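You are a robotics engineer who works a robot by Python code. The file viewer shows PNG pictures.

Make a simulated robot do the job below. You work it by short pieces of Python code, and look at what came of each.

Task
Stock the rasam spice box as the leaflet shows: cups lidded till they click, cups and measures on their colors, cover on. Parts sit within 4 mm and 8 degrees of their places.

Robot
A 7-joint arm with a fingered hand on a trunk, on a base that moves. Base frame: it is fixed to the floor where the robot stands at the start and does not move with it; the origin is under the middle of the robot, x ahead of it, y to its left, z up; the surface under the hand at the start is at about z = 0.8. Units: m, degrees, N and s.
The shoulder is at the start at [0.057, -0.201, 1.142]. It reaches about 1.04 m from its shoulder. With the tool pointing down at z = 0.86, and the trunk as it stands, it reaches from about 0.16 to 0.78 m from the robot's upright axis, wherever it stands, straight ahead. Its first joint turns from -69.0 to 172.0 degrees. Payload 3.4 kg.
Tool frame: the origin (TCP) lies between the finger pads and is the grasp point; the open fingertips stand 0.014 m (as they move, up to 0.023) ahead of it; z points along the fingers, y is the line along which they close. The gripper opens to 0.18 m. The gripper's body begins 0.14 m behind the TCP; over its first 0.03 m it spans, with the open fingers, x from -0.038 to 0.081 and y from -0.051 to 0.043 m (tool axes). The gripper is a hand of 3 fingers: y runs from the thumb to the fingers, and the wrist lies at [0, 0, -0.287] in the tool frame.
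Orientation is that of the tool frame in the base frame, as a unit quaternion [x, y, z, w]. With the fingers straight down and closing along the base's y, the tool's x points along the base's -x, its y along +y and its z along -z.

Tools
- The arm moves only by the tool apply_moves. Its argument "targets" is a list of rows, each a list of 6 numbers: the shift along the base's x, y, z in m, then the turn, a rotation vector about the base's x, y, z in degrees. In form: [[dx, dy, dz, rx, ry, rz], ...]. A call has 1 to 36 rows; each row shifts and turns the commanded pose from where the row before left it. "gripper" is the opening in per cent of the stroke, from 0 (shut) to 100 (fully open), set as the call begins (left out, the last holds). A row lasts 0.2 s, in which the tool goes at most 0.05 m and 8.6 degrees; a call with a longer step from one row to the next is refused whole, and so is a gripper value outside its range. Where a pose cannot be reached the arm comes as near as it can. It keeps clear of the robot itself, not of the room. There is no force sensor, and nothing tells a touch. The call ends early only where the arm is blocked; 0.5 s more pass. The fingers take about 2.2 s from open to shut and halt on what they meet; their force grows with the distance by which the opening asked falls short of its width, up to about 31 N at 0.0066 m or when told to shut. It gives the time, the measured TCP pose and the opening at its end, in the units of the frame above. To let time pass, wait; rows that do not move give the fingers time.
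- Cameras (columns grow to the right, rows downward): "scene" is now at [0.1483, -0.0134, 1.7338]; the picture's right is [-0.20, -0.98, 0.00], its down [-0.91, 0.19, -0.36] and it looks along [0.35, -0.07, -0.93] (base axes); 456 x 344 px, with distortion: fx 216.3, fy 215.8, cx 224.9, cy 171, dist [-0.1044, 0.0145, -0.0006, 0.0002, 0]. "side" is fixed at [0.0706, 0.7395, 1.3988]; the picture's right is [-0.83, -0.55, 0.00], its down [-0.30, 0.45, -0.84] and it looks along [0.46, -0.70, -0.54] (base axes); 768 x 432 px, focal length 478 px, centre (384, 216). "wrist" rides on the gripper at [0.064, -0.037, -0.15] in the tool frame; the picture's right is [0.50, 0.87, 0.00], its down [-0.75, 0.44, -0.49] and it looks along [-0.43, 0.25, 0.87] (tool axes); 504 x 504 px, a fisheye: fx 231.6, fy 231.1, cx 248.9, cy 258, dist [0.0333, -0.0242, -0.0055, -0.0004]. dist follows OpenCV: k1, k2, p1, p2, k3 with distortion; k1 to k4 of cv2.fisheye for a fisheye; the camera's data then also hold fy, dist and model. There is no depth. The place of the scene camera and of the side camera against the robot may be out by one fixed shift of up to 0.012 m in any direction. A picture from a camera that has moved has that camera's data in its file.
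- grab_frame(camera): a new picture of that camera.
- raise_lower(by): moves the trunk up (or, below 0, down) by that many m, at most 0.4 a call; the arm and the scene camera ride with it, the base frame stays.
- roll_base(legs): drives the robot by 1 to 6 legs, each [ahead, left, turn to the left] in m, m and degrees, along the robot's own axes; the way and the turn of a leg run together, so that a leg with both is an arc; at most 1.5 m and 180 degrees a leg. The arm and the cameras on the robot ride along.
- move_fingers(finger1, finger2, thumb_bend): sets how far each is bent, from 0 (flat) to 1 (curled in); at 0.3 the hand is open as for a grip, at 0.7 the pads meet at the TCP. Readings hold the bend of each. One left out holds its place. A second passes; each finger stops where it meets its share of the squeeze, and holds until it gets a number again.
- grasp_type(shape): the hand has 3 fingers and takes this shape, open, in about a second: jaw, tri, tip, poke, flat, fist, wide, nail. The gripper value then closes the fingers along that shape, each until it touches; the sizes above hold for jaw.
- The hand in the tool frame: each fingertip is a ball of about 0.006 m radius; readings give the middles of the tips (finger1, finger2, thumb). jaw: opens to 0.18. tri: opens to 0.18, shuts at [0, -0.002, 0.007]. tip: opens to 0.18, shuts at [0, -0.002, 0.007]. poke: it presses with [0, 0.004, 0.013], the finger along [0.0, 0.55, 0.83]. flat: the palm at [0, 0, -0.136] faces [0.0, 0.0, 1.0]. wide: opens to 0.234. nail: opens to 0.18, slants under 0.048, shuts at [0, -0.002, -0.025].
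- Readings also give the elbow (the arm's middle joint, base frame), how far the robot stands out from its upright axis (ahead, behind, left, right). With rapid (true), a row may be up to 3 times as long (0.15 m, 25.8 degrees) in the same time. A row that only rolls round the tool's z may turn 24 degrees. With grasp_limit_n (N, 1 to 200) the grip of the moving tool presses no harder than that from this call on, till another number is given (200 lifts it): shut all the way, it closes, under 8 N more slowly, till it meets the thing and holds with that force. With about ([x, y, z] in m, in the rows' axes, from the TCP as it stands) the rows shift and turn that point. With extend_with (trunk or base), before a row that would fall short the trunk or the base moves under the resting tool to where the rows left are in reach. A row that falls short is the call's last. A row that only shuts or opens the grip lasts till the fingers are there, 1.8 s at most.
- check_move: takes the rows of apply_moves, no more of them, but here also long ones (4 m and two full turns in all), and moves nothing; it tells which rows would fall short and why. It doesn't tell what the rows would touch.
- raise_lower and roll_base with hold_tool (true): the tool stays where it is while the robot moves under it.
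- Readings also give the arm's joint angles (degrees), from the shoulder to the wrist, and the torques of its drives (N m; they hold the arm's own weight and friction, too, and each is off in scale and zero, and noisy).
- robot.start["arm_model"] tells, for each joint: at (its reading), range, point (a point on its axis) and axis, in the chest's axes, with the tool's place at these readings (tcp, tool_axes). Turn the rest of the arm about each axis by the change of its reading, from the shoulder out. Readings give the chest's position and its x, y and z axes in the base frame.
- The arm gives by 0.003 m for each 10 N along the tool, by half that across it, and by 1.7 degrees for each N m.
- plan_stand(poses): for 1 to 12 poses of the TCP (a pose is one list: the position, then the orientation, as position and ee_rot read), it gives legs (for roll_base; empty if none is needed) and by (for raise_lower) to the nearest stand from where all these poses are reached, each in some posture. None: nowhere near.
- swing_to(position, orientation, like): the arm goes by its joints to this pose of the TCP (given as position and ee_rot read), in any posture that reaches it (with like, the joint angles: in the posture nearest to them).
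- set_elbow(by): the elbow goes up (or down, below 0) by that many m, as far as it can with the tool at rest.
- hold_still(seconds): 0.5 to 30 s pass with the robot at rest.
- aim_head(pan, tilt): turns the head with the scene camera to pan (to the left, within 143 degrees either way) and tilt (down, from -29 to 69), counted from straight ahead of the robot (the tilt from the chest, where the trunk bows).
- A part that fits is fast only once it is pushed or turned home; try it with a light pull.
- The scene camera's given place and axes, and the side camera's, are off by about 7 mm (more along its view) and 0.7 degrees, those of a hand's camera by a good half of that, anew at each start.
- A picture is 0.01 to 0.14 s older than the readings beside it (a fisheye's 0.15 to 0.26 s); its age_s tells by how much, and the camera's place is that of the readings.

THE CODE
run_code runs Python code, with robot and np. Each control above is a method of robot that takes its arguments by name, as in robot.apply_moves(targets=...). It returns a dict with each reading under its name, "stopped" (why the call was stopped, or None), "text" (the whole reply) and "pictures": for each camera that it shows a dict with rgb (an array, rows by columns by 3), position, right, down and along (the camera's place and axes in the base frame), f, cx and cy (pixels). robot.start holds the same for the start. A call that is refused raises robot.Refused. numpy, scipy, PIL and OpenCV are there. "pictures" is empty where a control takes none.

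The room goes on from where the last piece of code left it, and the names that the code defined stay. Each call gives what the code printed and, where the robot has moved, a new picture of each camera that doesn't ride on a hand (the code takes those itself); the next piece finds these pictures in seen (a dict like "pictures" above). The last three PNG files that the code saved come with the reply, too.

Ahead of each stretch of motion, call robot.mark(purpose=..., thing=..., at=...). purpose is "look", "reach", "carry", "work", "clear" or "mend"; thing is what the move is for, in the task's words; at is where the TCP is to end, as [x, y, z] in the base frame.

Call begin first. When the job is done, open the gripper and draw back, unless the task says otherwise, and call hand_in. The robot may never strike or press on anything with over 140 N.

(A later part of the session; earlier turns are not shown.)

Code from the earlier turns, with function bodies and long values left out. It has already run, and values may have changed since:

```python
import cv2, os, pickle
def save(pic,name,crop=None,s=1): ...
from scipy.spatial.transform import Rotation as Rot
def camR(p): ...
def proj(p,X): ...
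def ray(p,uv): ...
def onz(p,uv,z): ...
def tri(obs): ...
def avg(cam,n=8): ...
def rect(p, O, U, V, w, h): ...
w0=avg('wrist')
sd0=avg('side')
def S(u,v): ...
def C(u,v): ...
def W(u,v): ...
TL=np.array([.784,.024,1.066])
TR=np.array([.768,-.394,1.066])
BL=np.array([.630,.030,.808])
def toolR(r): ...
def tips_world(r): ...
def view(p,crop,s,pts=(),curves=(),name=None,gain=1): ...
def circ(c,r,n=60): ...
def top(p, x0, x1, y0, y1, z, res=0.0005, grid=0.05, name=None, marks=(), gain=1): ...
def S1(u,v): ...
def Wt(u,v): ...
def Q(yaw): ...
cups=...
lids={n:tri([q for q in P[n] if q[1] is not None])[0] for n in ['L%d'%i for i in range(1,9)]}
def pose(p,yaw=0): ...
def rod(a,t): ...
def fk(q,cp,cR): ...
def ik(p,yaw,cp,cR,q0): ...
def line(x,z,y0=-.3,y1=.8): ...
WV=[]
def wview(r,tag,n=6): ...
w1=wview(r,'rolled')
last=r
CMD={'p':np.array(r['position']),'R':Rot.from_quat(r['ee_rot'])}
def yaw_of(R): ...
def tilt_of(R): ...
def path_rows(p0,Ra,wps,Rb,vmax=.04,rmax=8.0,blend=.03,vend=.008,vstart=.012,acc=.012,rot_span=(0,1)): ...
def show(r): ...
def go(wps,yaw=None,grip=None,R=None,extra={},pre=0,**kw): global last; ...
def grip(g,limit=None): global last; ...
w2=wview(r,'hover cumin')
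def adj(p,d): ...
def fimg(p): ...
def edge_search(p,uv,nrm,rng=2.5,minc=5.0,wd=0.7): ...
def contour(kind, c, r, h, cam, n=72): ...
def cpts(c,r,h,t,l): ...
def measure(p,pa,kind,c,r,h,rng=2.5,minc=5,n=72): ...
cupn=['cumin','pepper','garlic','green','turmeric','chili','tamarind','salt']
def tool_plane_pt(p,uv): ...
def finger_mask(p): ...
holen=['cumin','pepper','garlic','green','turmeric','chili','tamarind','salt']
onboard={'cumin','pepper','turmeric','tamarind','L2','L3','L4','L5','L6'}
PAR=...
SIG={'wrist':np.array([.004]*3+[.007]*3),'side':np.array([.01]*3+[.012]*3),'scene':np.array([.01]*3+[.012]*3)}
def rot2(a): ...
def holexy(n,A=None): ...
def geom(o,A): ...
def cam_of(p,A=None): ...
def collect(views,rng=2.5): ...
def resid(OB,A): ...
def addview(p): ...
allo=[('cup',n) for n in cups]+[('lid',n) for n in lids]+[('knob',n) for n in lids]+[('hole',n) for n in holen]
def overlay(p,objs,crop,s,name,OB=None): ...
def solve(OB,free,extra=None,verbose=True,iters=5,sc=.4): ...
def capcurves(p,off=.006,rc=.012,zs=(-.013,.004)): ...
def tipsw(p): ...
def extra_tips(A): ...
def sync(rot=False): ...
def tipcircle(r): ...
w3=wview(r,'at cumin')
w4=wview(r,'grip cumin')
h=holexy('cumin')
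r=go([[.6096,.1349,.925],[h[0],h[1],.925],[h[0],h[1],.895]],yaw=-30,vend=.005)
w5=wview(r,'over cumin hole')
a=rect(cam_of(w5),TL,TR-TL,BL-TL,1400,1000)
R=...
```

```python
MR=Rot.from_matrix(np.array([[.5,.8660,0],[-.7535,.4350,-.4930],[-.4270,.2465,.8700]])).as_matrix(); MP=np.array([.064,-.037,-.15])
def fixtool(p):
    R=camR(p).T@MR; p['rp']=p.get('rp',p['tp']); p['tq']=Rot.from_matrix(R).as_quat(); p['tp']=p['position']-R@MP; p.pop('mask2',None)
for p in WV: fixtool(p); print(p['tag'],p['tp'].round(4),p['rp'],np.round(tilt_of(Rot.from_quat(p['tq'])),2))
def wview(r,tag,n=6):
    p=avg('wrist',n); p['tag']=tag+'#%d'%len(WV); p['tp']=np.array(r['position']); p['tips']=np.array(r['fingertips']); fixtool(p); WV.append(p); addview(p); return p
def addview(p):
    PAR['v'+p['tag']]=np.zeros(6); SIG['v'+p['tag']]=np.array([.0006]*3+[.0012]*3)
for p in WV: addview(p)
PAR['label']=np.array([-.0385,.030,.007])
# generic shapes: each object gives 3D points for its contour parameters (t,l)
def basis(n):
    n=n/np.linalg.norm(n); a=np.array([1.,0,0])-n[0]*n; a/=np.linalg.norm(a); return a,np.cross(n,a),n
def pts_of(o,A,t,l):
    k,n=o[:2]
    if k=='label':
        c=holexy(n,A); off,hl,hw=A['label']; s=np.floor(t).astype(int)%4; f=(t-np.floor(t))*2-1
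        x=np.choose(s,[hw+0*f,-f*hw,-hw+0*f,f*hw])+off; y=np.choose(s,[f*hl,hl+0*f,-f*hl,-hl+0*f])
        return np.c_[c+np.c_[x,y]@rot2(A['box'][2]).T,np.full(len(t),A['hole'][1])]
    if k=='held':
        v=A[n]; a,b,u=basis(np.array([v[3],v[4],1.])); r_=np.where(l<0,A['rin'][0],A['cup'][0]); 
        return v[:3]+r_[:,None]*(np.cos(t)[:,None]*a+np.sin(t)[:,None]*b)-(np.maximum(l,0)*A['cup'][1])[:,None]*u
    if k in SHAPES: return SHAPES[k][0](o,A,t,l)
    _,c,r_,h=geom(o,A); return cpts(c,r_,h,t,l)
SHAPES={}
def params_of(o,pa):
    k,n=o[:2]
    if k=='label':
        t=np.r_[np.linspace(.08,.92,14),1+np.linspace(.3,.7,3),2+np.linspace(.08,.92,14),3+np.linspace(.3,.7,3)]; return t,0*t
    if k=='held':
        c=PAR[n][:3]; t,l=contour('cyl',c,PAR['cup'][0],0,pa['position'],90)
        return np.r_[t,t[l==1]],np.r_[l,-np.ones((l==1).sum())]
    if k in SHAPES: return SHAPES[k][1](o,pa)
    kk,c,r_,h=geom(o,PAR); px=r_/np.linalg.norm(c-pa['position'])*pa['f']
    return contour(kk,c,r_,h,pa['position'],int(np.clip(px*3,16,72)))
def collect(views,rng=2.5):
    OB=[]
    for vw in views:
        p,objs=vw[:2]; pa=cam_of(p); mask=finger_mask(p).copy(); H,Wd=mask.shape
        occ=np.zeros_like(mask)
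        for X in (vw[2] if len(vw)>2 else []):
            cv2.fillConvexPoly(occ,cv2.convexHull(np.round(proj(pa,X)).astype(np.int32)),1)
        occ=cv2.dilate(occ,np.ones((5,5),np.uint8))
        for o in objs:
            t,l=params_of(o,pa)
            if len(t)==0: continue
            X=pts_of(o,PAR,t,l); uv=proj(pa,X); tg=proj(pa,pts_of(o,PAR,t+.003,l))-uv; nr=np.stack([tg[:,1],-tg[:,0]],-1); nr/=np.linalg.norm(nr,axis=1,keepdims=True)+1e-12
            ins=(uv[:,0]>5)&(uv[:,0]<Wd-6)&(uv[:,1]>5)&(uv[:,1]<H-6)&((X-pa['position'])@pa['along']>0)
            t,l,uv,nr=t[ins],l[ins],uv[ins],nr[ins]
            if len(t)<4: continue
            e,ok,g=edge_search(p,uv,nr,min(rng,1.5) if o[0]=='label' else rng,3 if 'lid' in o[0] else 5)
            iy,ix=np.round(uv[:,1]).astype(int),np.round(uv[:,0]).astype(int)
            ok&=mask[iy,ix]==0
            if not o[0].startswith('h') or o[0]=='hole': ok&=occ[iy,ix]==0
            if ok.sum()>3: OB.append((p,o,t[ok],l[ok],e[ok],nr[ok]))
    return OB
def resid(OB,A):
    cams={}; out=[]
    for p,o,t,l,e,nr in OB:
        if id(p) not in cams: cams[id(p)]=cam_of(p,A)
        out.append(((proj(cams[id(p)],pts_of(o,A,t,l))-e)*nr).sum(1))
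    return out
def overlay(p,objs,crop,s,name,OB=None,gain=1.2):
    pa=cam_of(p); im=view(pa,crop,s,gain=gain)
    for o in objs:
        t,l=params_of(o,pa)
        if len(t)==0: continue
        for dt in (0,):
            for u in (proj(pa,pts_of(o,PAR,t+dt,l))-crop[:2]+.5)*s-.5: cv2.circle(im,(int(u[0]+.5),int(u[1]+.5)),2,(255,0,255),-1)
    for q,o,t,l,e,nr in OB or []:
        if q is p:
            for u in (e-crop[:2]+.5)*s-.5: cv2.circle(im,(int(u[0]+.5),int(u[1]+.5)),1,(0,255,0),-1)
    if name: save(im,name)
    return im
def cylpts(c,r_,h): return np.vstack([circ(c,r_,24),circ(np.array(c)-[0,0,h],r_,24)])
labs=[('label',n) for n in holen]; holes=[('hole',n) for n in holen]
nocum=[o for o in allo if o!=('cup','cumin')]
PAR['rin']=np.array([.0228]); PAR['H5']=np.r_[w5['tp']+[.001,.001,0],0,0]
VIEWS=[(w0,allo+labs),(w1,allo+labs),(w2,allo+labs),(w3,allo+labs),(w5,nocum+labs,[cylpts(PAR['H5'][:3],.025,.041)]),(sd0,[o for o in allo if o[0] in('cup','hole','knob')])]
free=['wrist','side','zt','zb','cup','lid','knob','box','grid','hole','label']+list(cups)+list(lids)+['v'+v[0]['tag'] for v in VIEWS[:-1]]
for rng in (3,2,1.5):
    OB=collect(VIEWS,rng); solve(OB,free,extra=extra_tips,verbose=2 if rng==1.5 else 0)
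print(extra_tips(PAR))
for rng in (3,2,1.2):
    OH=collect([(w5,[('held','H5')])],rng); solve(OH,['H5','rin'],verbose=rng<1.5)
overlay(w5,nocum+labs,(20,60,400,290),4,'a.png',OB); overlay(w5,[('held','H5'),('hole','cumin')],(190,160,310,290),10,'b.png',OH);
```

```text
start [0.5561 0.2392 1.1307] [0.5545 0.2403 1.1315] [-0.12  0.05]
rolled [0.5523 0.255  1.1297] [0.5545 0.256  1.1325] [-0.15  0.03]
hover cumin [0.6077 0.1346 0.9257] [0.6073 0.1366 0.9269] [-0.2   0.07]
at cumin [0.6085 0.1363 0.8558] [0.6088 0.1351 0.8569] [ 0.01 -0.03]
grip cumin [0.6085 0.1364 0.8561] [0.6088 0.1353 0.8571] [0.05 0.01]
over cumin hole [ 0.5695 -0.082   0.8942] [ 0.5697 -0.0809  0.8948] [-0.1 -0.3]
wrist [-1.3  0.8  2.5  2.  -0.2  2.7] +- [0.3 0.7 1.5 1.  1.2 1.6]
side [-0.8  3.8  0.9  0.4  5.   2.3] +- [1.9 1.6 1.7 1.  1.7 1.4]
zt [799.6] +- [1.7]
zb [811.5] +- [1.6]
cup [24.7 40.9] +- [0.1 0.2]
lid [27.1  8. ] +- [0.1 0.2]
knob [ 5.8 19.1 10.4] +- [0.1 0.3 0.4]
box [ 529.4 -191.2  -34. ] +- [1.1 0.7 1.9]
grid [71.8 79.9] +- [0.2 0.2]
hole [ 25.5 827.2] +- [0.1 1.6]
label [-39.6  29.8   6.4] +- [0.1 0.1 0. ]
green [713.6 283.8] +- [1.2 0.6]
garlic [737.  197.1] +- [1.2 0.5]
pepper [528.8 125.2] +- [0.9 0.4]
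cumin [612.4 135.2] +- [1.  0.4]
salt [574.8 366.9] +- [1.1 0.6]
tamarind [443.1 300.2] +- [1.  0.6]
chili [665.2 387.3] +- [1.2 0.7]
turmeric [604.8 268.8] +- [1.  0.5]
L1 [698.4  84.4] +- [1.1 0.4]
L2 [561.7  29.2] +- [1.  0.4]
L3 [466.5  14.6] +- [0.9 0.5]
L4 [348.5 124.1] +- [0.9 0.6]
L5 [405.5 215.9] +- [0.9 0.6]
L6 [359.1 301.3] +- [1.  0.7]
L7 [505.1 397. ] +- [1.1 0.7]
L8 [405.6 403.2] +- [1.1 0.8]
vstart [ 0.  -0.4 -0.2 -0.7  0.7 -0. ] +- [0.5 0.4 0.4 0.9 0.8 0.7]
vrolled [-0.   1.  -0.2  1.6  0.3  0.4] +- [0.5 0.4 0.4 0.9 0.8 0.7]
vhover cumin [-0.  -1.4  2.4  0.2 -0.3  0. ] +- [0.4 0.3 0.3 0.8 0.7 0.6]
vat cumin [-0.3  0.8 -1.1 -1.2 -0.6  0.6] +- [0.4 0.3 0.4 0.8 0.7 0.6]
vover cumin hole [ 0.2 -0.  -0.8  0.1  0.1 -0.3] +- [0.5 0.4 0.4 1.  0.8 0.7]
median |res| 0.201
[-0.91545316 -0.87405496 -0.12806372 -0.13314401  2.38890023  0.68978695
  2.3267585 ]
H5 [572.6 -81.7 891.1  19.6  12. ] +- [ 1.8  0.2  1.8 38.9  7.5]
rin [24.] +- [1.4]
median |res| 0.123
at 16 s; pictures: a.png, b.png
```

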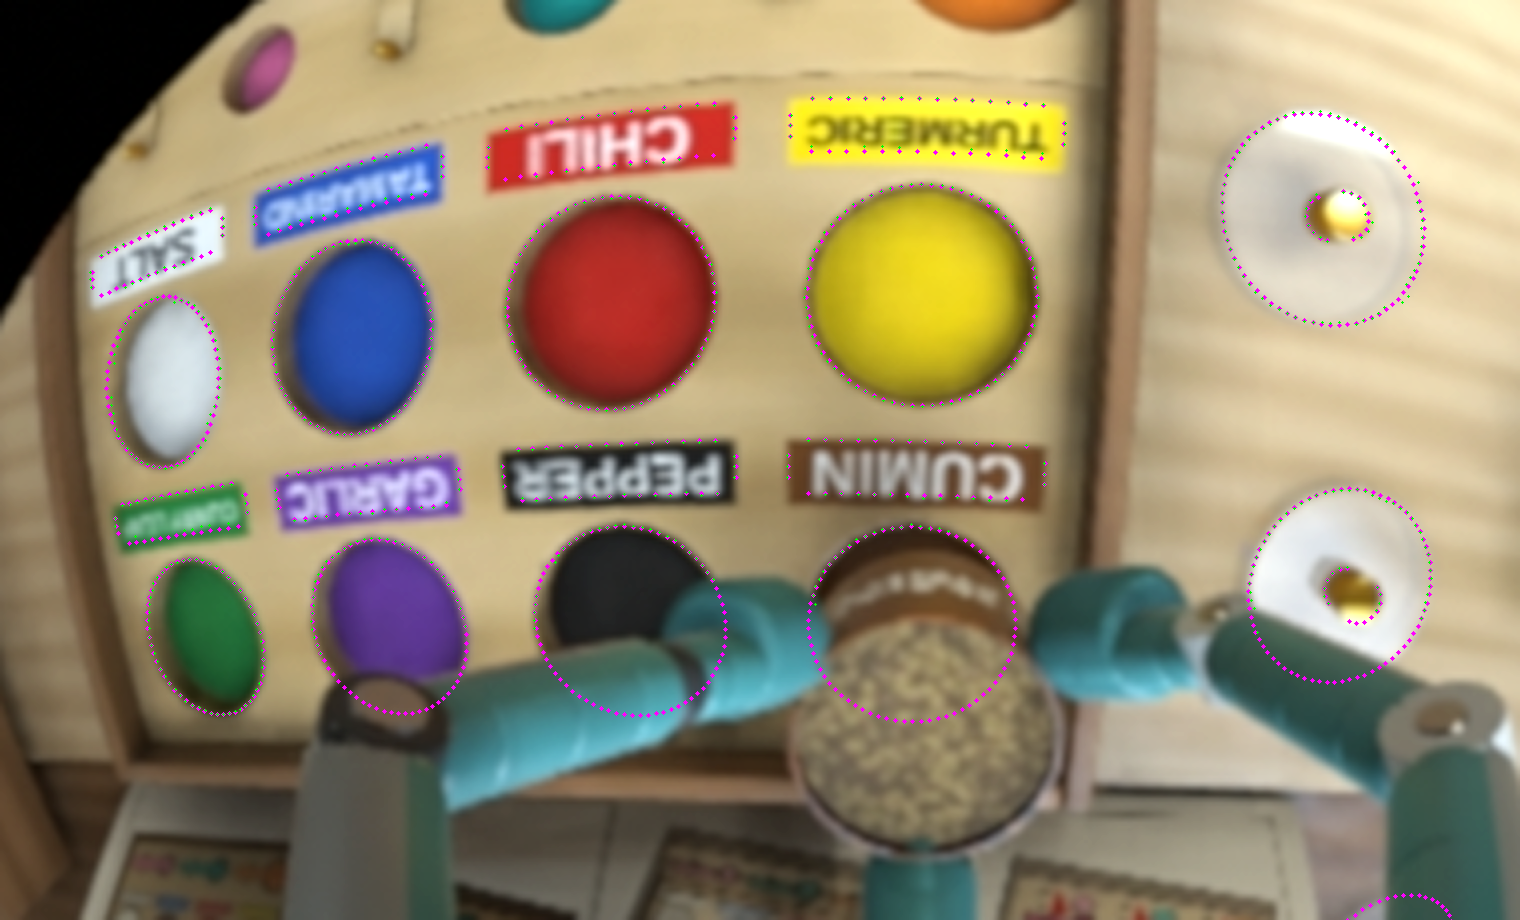

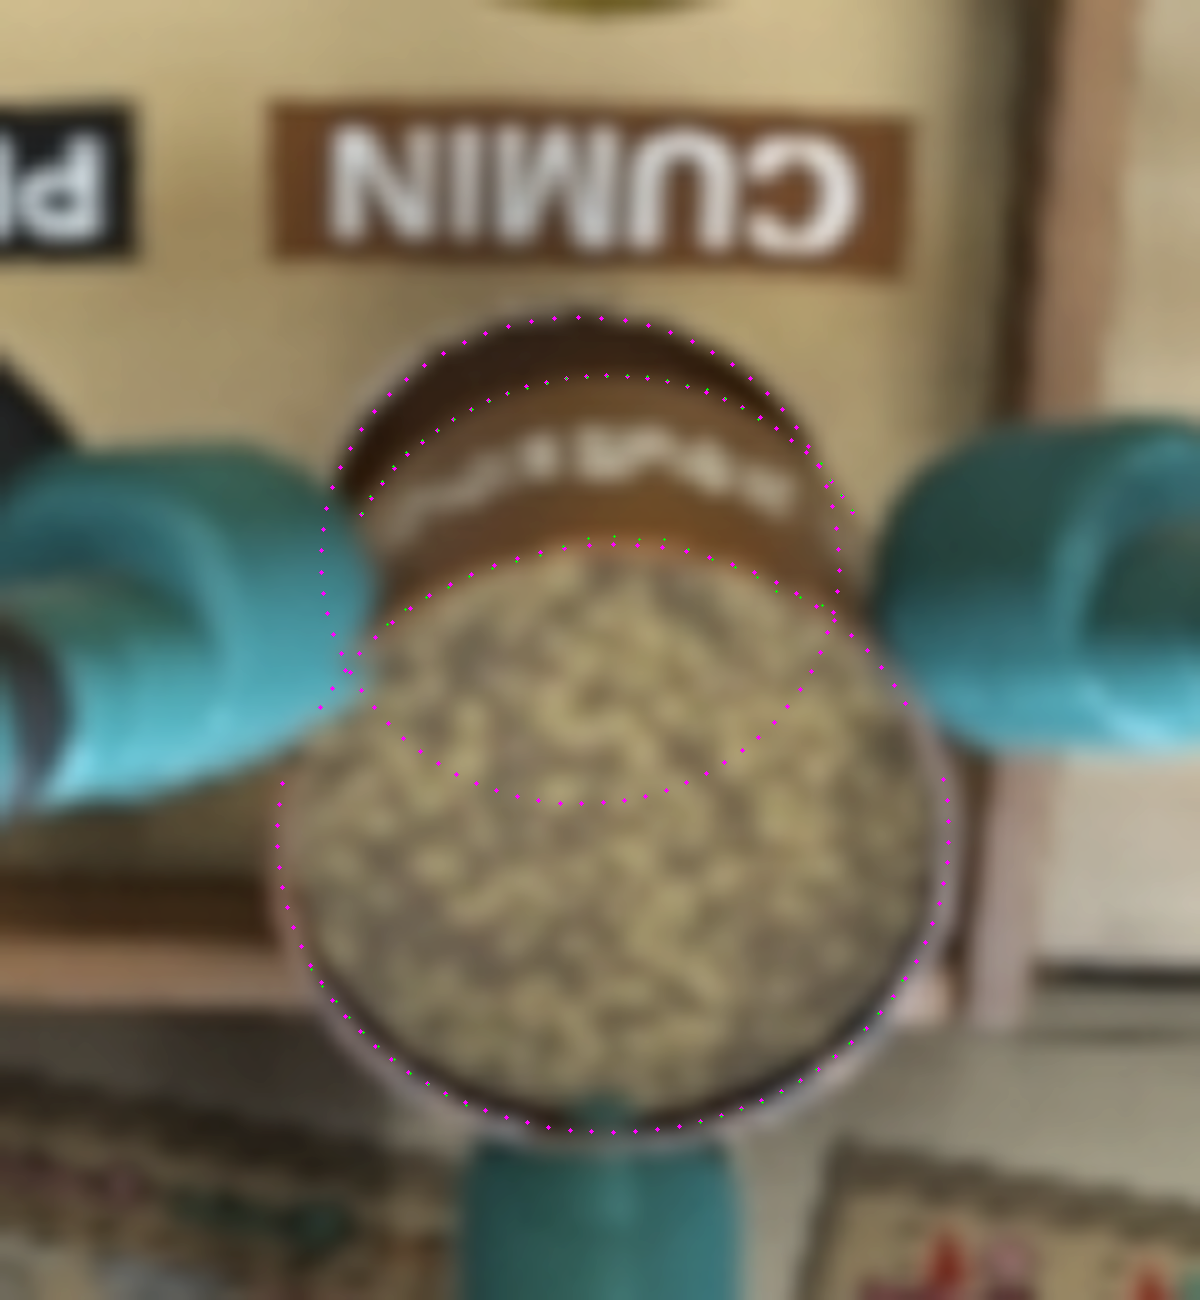

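```python
PAR['label']=np.array([-.038,.030,.008])
for rng in (2,1.2):
    OB=collect(VIEWS,rng); solve(OB,free,extra=extra_tips,verbose=rng<1.5)
# near arc of a held round thing: PAR[name]=[x,y,z,r]
def arc_pts(o,A,t,l): v=A[o[1]]; return np.r_[v[:2],A[o[1]+'z'][0]]+A[o[1]+'z'][1]*np.stack([np.cos(t),np.sin(t),0*t],-1)
def arc_par(o,pa):
    d=pa['position'][:2]-PAR[o[1]]; a=np.arctan2(d[1],d[0]); t=a+np.radians(np.linspace(-o[2],o[2],41)); return t,0*t
SHAPES['harc']=(arc_pts,arc_par)
def tool_of(p):
    # tool pose with this view's fitted correction
    q=adj(p,PAR['v'+p['tag']]); R=camR(q).T@MR; return q['position']-R@MP,R
placed=[]
def boxcup_pts(n): return cylpts(np.r_[holexy(n),PAR['hole'][1]+.033],.0255,.033)
def locate(p,objs,occ=(),verbose=False):
    for rng in (3,1.5,1.2):
        OB=collect([(p,objs,list(occ))],rng); solve(OB,['v'+p['tag']],verbose=0,iters=3)
    res=np.concatenate(resid(OB,PAR))
    print('view',np.round(PAR['v'+p['tag']]*1000,1),'n',len(res),'med %.2f'%np.median(np.abs(res)))
    return OB
def held_base(p,dz,name='HB'):
    tp,R=tool_of(p); T=p['tips']; c,_=tipcircle({'fingertips':T}); X=tp+R@np.r_[c,dz]
    PAR[name]=X[:2].copy(); PAR[name+'z']=np.array([X[2],PAR['cup'][0]])
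    for rng in (2.5,1.5,1.2):
        OH=collect([(p,[('harc',name,62)])],rng); solve(OH,[name],verbose=0,iters=3)
    print('base by tips',X.round(4),'by picture',PAR[name].round(4),'n',len(OH[0][2]),'med %.2f'%np.median(np.abs(resid(OH,PAR)[0])))
    return np.r_[PAR[name],X[2]],OH
b,OH=held_base(w5,.0435); d=holexy('cumin')-b[:2]; print('delta',d*1000,b)
r=go(CMD['p']+np.r_[d,PAR['hole'][1]+.004-b[2]],vend=.004,vstart=.006)
w6=wview(r,'low cumin')
OB=locate(w6,holes+labs,[cylpts(w6['tp']-[0,0,.003],.026,.042)])
b,OH=held_base(w6,.0435); d=holexy('cumin')-b[:2]; print('delta',d*1000,b)
overlay(w6,[('harc','HB',62),('hole','cumin')],(190,160,310,290),10,'b.png',OH,gain=1.6);
```

```text
wrist [-1.3  1.   2.6  1.2 -0.3  2.5] +- [0.3 0.7 1.5 1.  1.2 1.6]
side [-0.7  4.   1.   0.3  5.1  2.4] +- [1.9 1.6 1.7 1.  1.7 1.4]
zt [799.6] +- [1.7]
zb [811.6] +- [1.6]
cup [24.7 40.9] +- [0.1 0.2]
lid [27.1  8. ] +- [0.1 0.2]
knob [ 5.9 19.  10.2] +- [0.1 0.3 0.4]
box [ 529.4 -191.1  -33.5] +- [1.1 0.7 1.8]
grid [71.8 79.8] +- [0.2 0.2]
hole [ 25.5 827.2] +- [0.1 1.6]
label [-38.   29.8   8. ] +- [0.1 0.1 0. ]
green [713.5 283.7] +- [1.2 0.6]
garlic [736.9 197.1] +- [1.2 0.5]
pepper [528.8 125.2] +- [0.9 0.4]
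cumin [612.4 135.1] +- [1.  0.4]
salt [574.7 366.8] +- [1.1 0.6]
tamarind [443.  300.3] +- [1.  0.6]
chili [665.2 387.3] +- [1.2 0.7]
turmeric [604.8 268.8] +- [1.  0.5]
L1 [698.2  84.4] +- [1.1 0.4]
L2 [561.7  29.2] +- [1.  0.4]
L3 [466.4  14.5] +- [0.9 0.5]
L4 [348.4 124.2] +- [0.9 0.6]
L5 [405.3 215.9] +- [0.9 0.6]
L6 [359.1 301.4] +- [1.  0.7]
L7 [505.1 397. ] +- [1.1 0.7]
L8 [405.6 403.3] +- [1.1 0.8]
median |res| 0.196
base by tips [ 0.5712 -0.0811  0.8513] by picture [ 0.5717 -0.0821] n 37 med 0.10
delta [ 1.12323948 -2.73946061] [ 0.57173287 -0.08207048  0.85127951]
t 16.8 pos [0.5678, -0.0827, 0.875] err mm [-3.9  0.2  0.1] yaw -30.4 tilt [-0.2 -0.3] w 0.0449 stopped None
   q [104.9, 68.1, -96.5, 108.5, 92.6, -90.3, -18.6] tau [17.88, -0.88, 8.69, 0.5, -1.04, -0.25, -0.23] base [-0.0005, 0.3108, 1.0]
view [1.2 0.5 0.2 0.7 1.3 0.9] n 647 med 0.20
base by tips [ 0.5722 -0.0824  0.8309] by picture [ 0.5706 -0.0847] n 41 med 0.12
delta [ 2.27783061 -0.07852113] [ 0.57057828 -0.08473142  0.83091512]
at 17 s; pictures: scene, side, b.png
```

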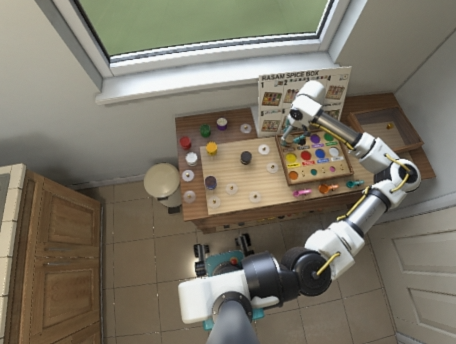

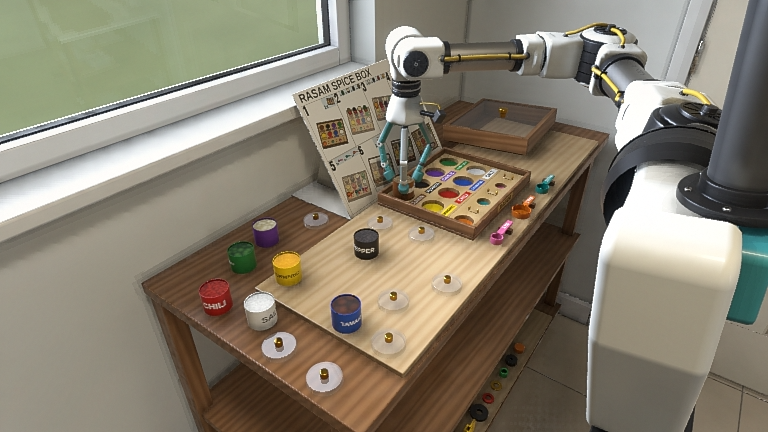

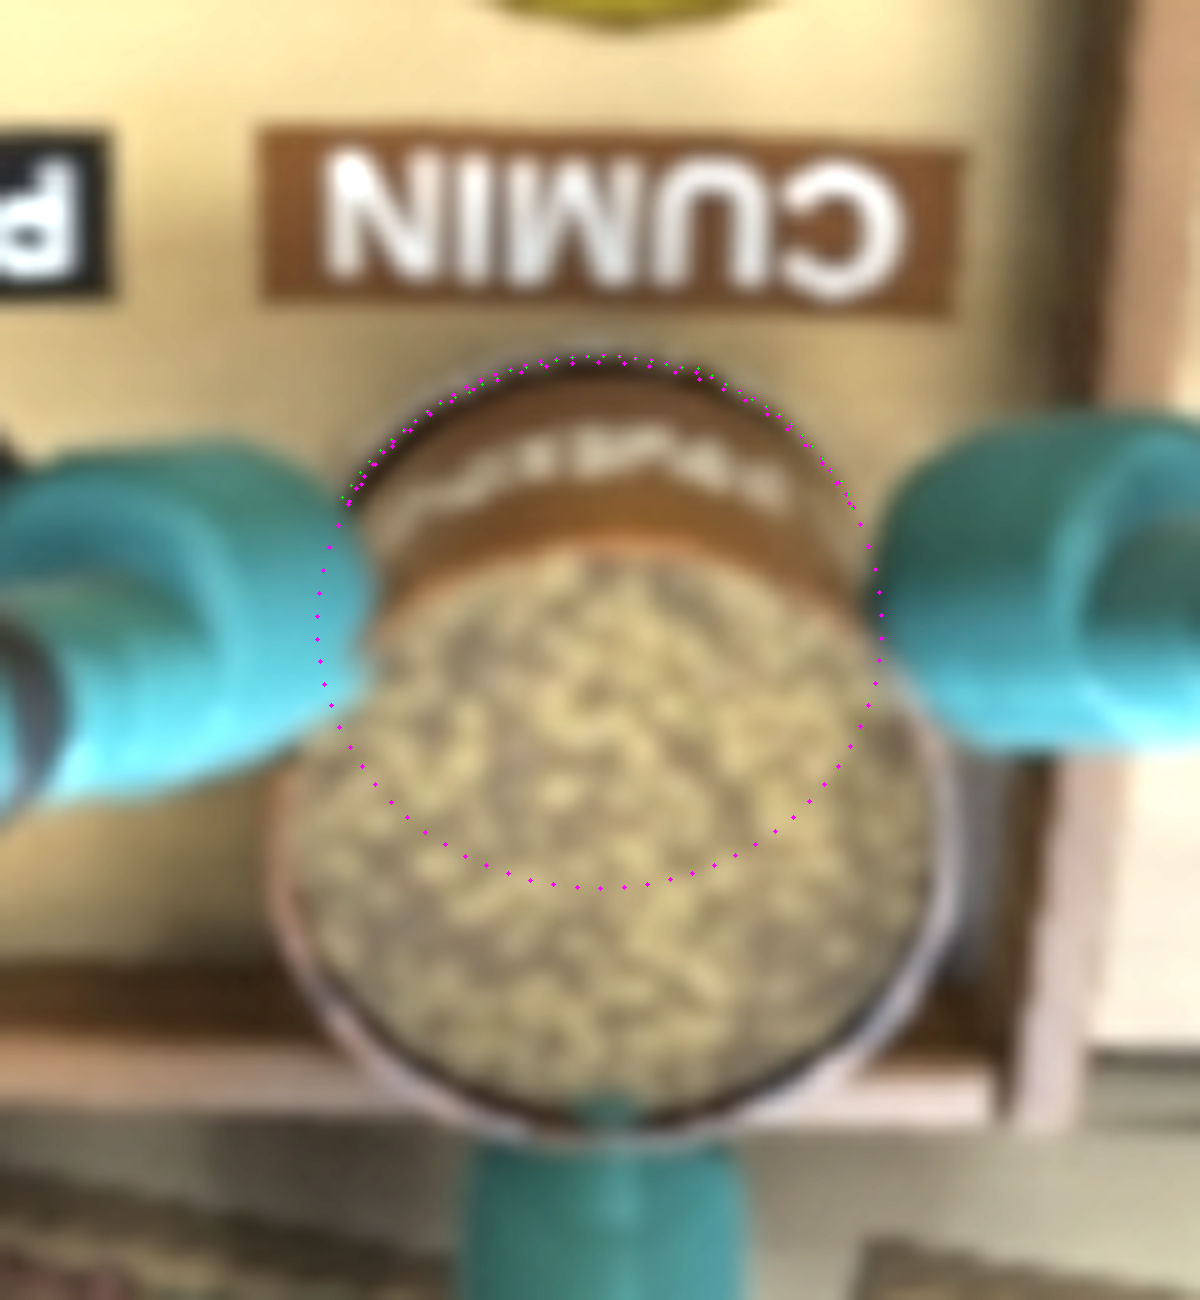

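```python
def to_cam(p,X): pa=cam_of(p); return camR(pa)@(X-pa['position'])
def from_cam(p,c): pa=cam_of(p); return pa['position']+camR(pa).T@c
b5,_=held_base(w5,.0435); bc=to_cam(w5,b5); b6=from_cam(w6,bc)
print('base now',b6,'delta',(holexy('cumin')-b6[:2])*1000)
for p in (w5,w6): print(tool_of(p)[0].round(4),p['tp'].round(4),p['rp'],np.round(tool_of(p)[1][:2,2]*57.3,2))
print(CMD['p'])
```

```text
base by tips [ 0.5712 -0.0811  0.8513] by picture [ 0.5717 -0.0821] n 37 med 0.10
base now [ 0.57230835 -0.08403735  0.83094116] delta [ 0.54776765 -0.7725921 ]
[ 0.5692 -0.0817  0.8948] [ 0.5695 -0.082   0.8942] [ 0.5697 -0.0809  0.8948] [-0.1 -0.3]
[ 0.5699 -0.0837  0.8744] [ 0.5692 -0.0847  0.8743] [ 0.5678 -0.0827  0.875 ] [-0.18 -0.34]
[ 0.57167744 -0.08290882  0.8749212 ]
at 17 s; pictures: none, as the robot has not moved
```

```python
PAR['depth']=np.array([.010])
def hb_pts(o,A,t,l): return cpts(np.r_[holexy(o[1],A),A['hole'][1]-A['depth'][0]],A['hole'][0],0,t,0*t)
def hb_par(o,pa):
    d=holexy(o[1])-pa['position'][:2]; t=np.arctan2(d[1],d[0])+np.radians(np.linspace(-45,45,15)); return t,0*t
SHAPES['floor']=(hb_pts,hb_par)
for rng in (1.5,1.0):
    O=collect([(w5,[('floor',n) for n in('salt','tamarind','chili')]),(w6,[('floor',n) for n in('salt','tamarind','chili')]),(w2,[('floor',n) for n in('turmeric','chili','pepper','cumin')])],rng); solve(O,['depth'])
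d=holexy('cumin')-b6[:2]; zfloor=PAR['hole'][1]-PAR['depth'][0]
p=CMD['p'].copy()
r=go([p+np.r_[d,-.002],p+np.r_[d,zfloor-b6[2]]],vend=.003,vstart=.003,vmax=.004,blend=.001)
w7=wview(r,'in cumin')
OB=locate(w7,holes[1:]+labs,[cylpts(w7['tp']-[0,0,.003],.026,.042)])
print('base if rigid',from_cam(w7,bc),holexy('cumin'),zfloor,r['fingertips'])
overlay(w7,[('hole','cumin')],(190,160,310,290),8,'b.png',gain=1.6);
view(cam_of(avg('side')),(365,140,445,215),12,name='a.png',gain=1.4);
```

```text
depth [9.9] +- [0.1]
median |res| 0.155
depth [9.9] +- [0.1]
median |res| 0.204
t 18.0 pos [0.5716, -0.0821, 0.8646] err mm [-0.6  1.6  3.3] yaw -30.4 tilt [-0.12 -0.44] w 0.0449 stopped None
   q [106.0, 68.0, -99.5, 108.3, 92.3, -88.2, -18.7] tau [16.36, -2.48, 7.15, 0.19, -0.75, 0.22, -0.22] base [-0.0004, 0.3108, 1.0]
view [ 1.2 -0.1  0.8  0.1  0.7  1.1] n 631 med 0.20
base if rigid [ 0.57379498 -0.08454571  0.81928975] [ 0.57285611 -0.08480994] 0.8172865569289126 [[0.0236, 0.013, 0.0077], [-0.0254, 0.0153, 0.007], [0.0, -0.027, 0.0077]]
at 18 s; pictures: scene, side, b.png, a.png
```

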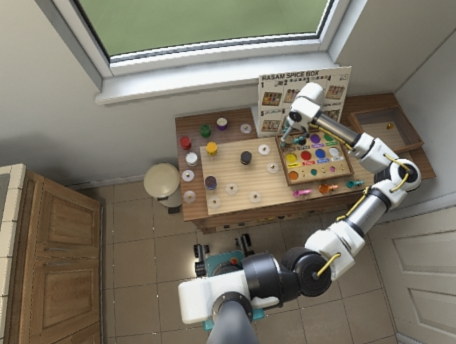

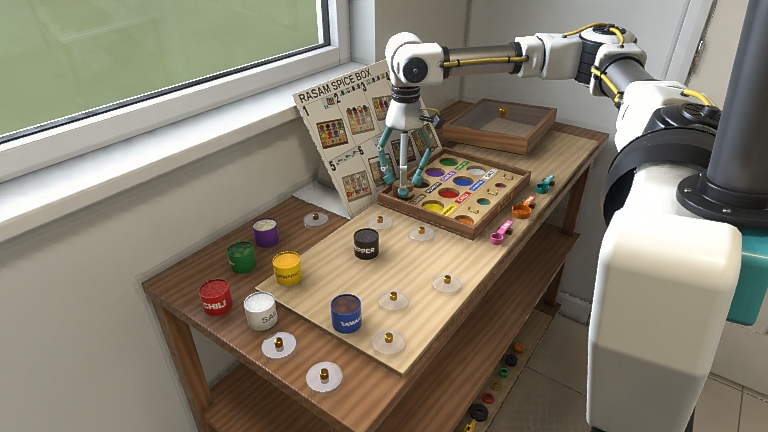

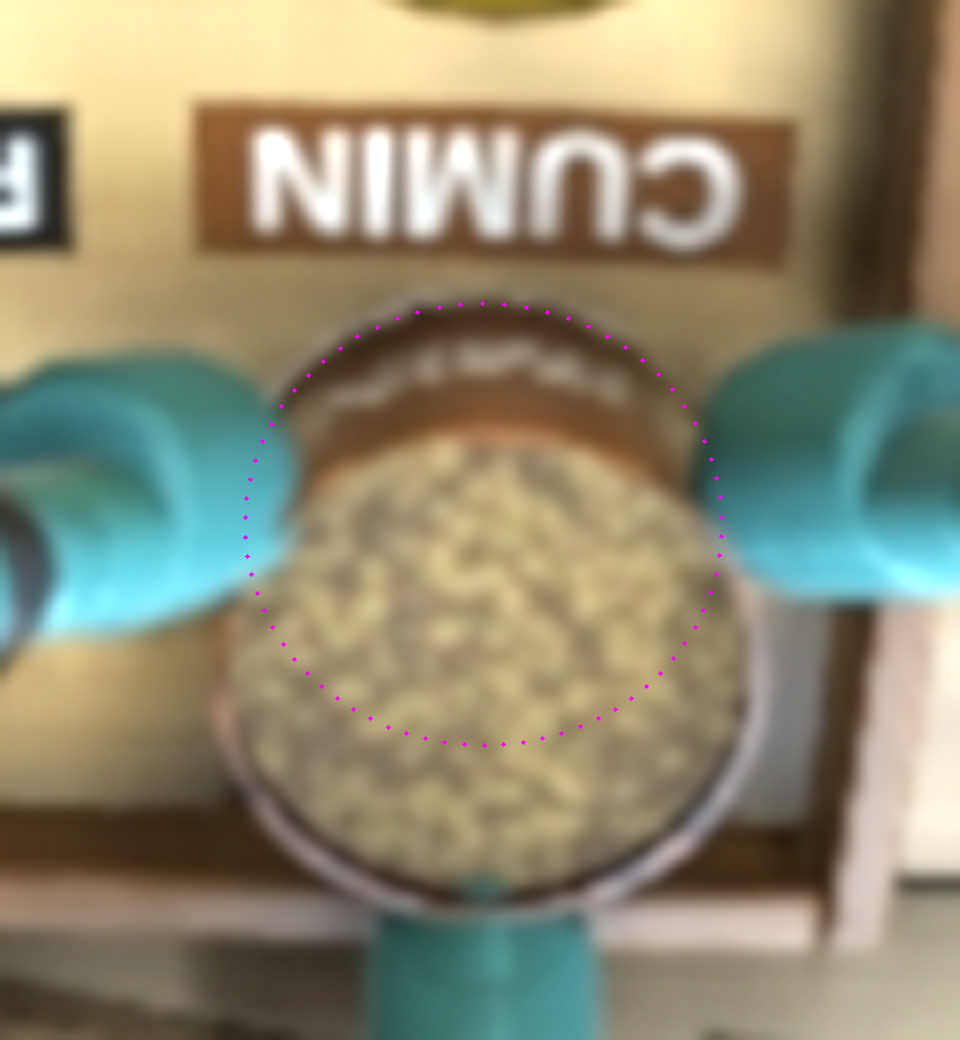

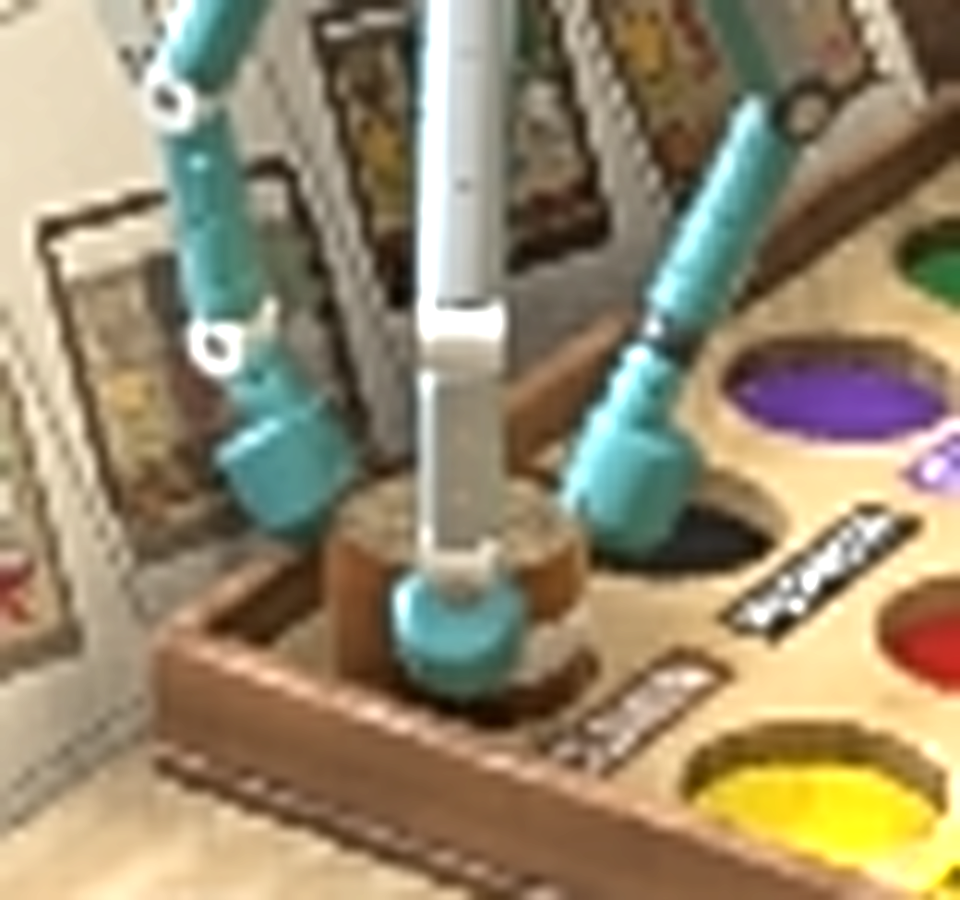

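```python
b4,_=held_base(w4,.0445); b5,_=held_base(w5,.0445); print('base in cam, on table vs in air',np.round(to_cam(w4,b4)*1000,1),np.round(to_cam(w5,b5)*1000,1))
placed.append('cumin')
def zsurf(n): return PAR['zb'][0] if n in onboard else PAR['zt'][0]
DZ=.0415
def release_and(wps,yaw,g,thing_prev,thing,**kw):
    robot.mark(purpose='clear',thing=thing_prev,at=[float(x) for x in wps[0]])
    global last
    last=robot.apply_moves(targets=[[0.]*6],gripper=float(g))
    robot.mark(purpose='reach',thing=thing,at=[float(x) for x in wps[-1]])
    return go(wps,yaw=yaw,**kw)
n='pepper'; p=CMD['p']; c=PAR[n]
r=release_and([[p[0],p[1],.91],[c[0],c[1],.91],[c[0],c[1],zsurf(n)+DZ]],0,35,'cumin cup','pepper cup',vend=.005,vstart=.008,rot_span=(.15,.8),blend=.025)
wa=wview(r,'at '+n)
def scene_objs(skip=()): 
    return [('cup',m) for m in cupn if m not in placed and m not in skip]+[(k,m) for m in lids for k in('lid','knob')]+[('hole',m) for m in holen if m not in placed]+labs
def occs(): return [boxcup_pts(m) for m in placed]
OB=locate(wa,scene_objs(),occs())
print('tool',tool_of(wa)[0].round(4),'cup',c)
overlay(wa,scene_objs(),(60,40,440,340),3,'a.png',OB);
```

```text
base by tips [0.6104 0.1371 0.8116] by picture [0.6113 0.1362] n 38 med 0.10
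base by tips [ 0.5712 -0.0811  0.8503] by picture [ 0.572  -0.0821] n 37 med 0.10
base in cam, on table vs in air [  1.3 -30.3 204.4] [  1.2 -30.3 204.4]
t 22.0 pos [0.5261, 0.1253, 0.8532] err mm [-2.7  0.1  0.1] yaw -0.5 tilt [ 0.11 -0.  ] w 0.0627 stopped None
   q [103.8, 52.9, -97.6, 124.3, 91.7, -86.0, -17.7] tau [19.11, 0.01, 8.34, 0.11, -0.84, -0.15, -0.21] base [-0.0005, 0.3107, 1.0]
view [ 0.6  0.3 -2.6 -0.2  2.5  0.6] n 738 med 0.25
tool [0.5269 0.1246 0.8545] cup [0.5288146  0.12520333]
at 22 s; pictures: scene, side, a.png
```

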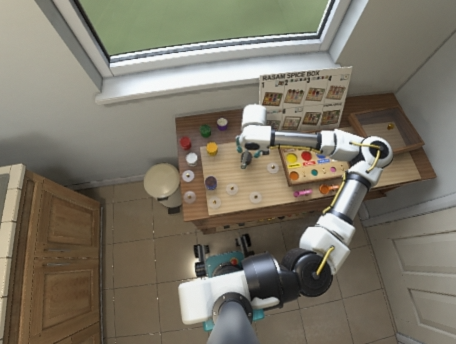

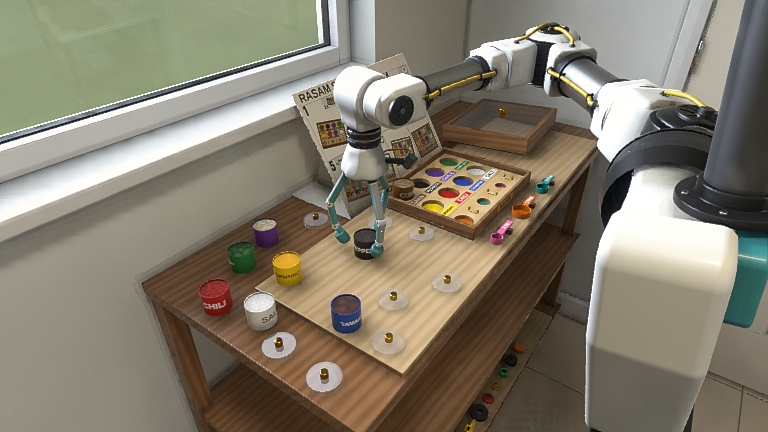

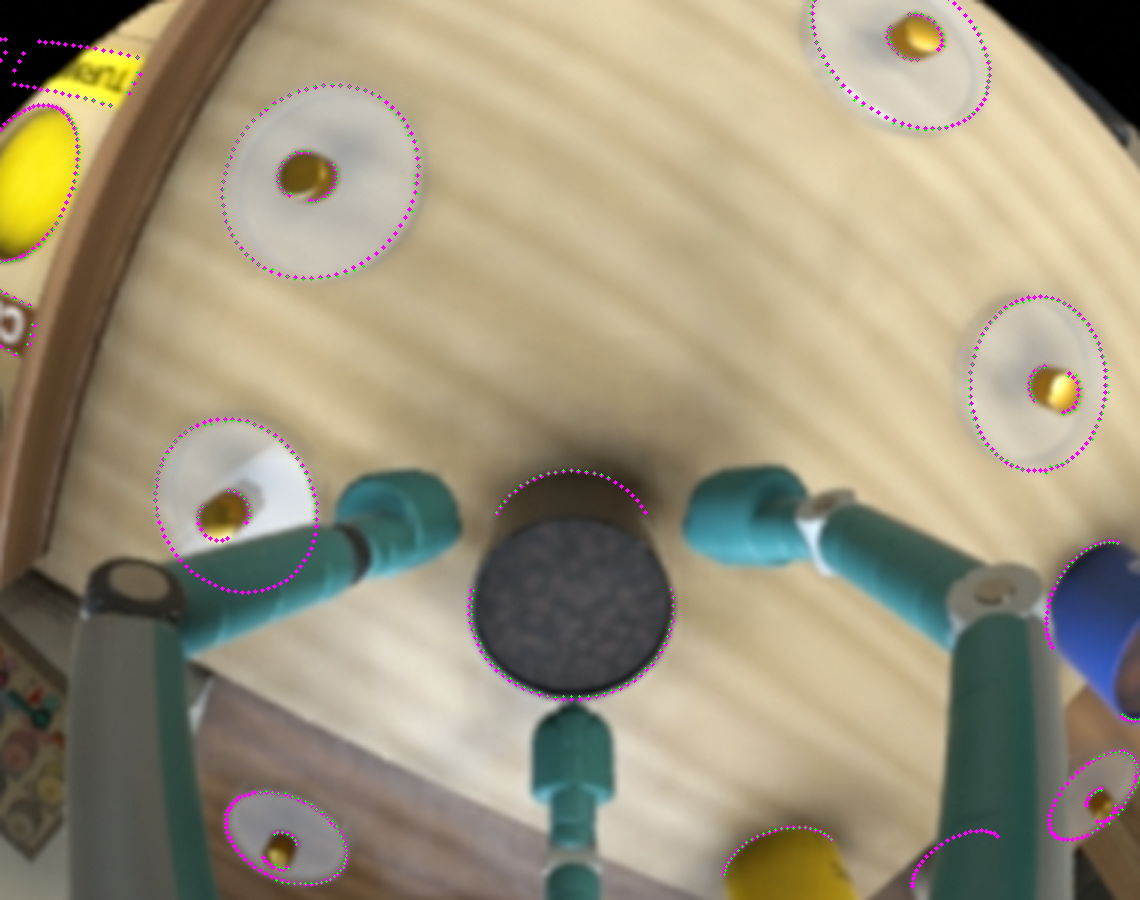

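```python
CMD['p']=CMD['p']+np.array([-.0017,-.0008,.0002])
HELD={}
def pick_cup(n):
    r=grip(0,limit=12); wb=wview(r,'grip '+n)
    locate(wb,scene_objs([n]),occs()+[cylpts(np.r_[PAR[n],zsurf(n)+.042],.026,.042)])
    tp,R=tool_of(wb); dz=tp[2]-zsurf(n); print('tool',tp.round(4),'dz %.4f'%dz,'tipcircle',tipcircle(r))
    b,OH=held_base(wb,dz); HELD.update(n=n,bc=to_cam(wb,b),w=wb,off=R.T@(b-tp))
    return wb,OH
def hand_shift(pa,pb,box=(228,222,274,262)):
    A=cv2.cvtColor(pa['rgb'],cv2.COLOR_RGB2GRAY).astype(np.float32); B=cv2.cvtColor(pb['rgb'],cv2.COLOR_RGB2GRAY).astype(np.float32)
    hp=lambda I:cv2.resize(I-cv2.GaussianBlur(I,(0,0),3),None,fx=8,fy=8,interpolation=cv2.INTER_CUBIC)
    x0,y0,x1,y1=box; a=hp(A[y0-8:y1+8,x0-8:x1+8])[64:-64,64:-64]; b=hp(B[y0-8:y1+8,x0-8:x1+8])
    m=cv2.matchTemplate(b,a,cv2.TM_CCOEFF_NORMED); _,v,_,l=cv2.minMaxLoc(m); return (np.array(l)-64)/8,round(v,2)
def carry_cup(n,yaw,via=(),zc=.925):
    off=Q(yaw).as_matrix()@HELD['off']; h=holexy(n); tgt=np.r_[h,PAR['hole'][1]+.005]-off; p=CMD['p']
    robot.mark(purpose='carry',thing=n+' cup',at=[float(x) for x in tgt-[0,0,.015]])
    r=go([[p[0],p[1],zc]]+[[v[0],v[1],zc] for v in via]+[[tgt[0],tgt[1],zc],tgt],yaw=yaw,vend=.004,vstart=.008,rot_span=(.15,.8),blend=.025,acc=.010)
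    wc=wview(r,'low '+n)
    objs=[('hole',m) for m in holen if m not in placed and m!=n]+labs
    OB=locate(wc,objs,occs()+[cylpts(wc['tp'],.027,.046)])
    b=from_cam(wc,HELD['bc']); d=h-b[:2]
    print('true-cmd',np.round((tool_of(wc)[0]-CMD['p'])*1000,1),'base',b.round(4),'delta',np.round(d*1000,2),'shift in hand',hand_shift(HELD['w'],wc))
    HELD.update(b=b,d=d,wc=wc); return wc,OB,objs
def insert_cup():
    n=HELD['n']; b,d=HELD['b'],HELD['d']; p=CMD['p'].copy(); zf=PAR['hole'][1]-PAR['depth'][0]
    r=go([p+np.r_[d,-.0015],p+np.r_[d,zf-b[2]-.0003]],vend=.003,vstart=float(np.clip(np.hypot(np.linalg.norm(d),.0015),.002,.004)),vmax=.005,acc=.002,blend=.0005)
    wd=wview(r,'in '+n)
    locate(wd,[('hole',m) for m in holen if m not in placed and m!=n]+labs,occs()+[cylpts(wd['tp'],.027,.046)])
    b=from_cam(wd,HELD['bc']); print('base - seat mm',np.round((b-np.r_[holexy(n),zf])*1000,1),'shift in hand',hand_shift(HELD['w'],wd))
    return wd
wb,OH=pick_cup('pepper')
i1=overlay(wb,[('harc','HB',62)],(190,160,310,290),6,None,OH,gain=1.6)
wc,OB,objs=carry_cup('pepper',0)
overlay(wc,objs,(40,40,440,340),3,'a.png',OB)
i2=overlay(wc,[('hole','pepper')],(190,160,310,290),6,None,gain=1.6); save(np.hstack([i1,i2]),'b.png')
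```

```text
t 23.2 pos [0.5256, 0.1258, 0.8529] err mm [-1.5  1.4 -0.4] yaw -0.5 tilt [ 0.11 -0.  ] w 0.0445 stopped None
   q [103.8, 52.9, -97.6, 124.4, 91.6, -86.0, -17.6] tau [18.75, 0.01, 9.03, -0.26, -0.84, -0.29, -0.27] base [-0.0005, 0.3108, 1.0]
   tips [[0.0253, 0.0155, 0.0067], [-0.0251, 0.0147, 0.007], [-0.0001, -0.0247, 0.0071]]
view [-0.1 -0.7 -0.2  0.8  2.2 -0.1] n 694 med 0.27
tool [0.5271 0.1248 0.8519] dz 0.0403 tipcircle (array([0.00028923, 0.00317845]), np.float64(0.02788116310981971))
base by tips [0.527  0.128  0.8115] by picture [0.5278 0.1268] n 30 med 0.10
t 26.6 pos [0.5699, -0.1571, 0.8728] err mm [-0.1  1.4  0.3] yaw -0.5 tilt [ 0.11 -0.  ] w 0.0445 stopped None
   q [105.4, 72.3, -97.3, 102.1, 92.1, -90.0, -59.1] tau [17.64, -1.55, 8.95, 0.09, -0.91, -0.25, -0.2] base [-0.0005, 0.3108, 1.0]
view [ 0.4  0.5  0.6 -0.2  1.6 -0.1] n 633 med 0.21
true-cmd [ 0.2  0.4 -0.4] base [ 0.5708 -0.1562  0.8318] delta [-0.32 -0.33] shift in hand (array([0.625, 0.375]), 0.95)
at 27 s; pictures: scene, side, a.png, b.png
```

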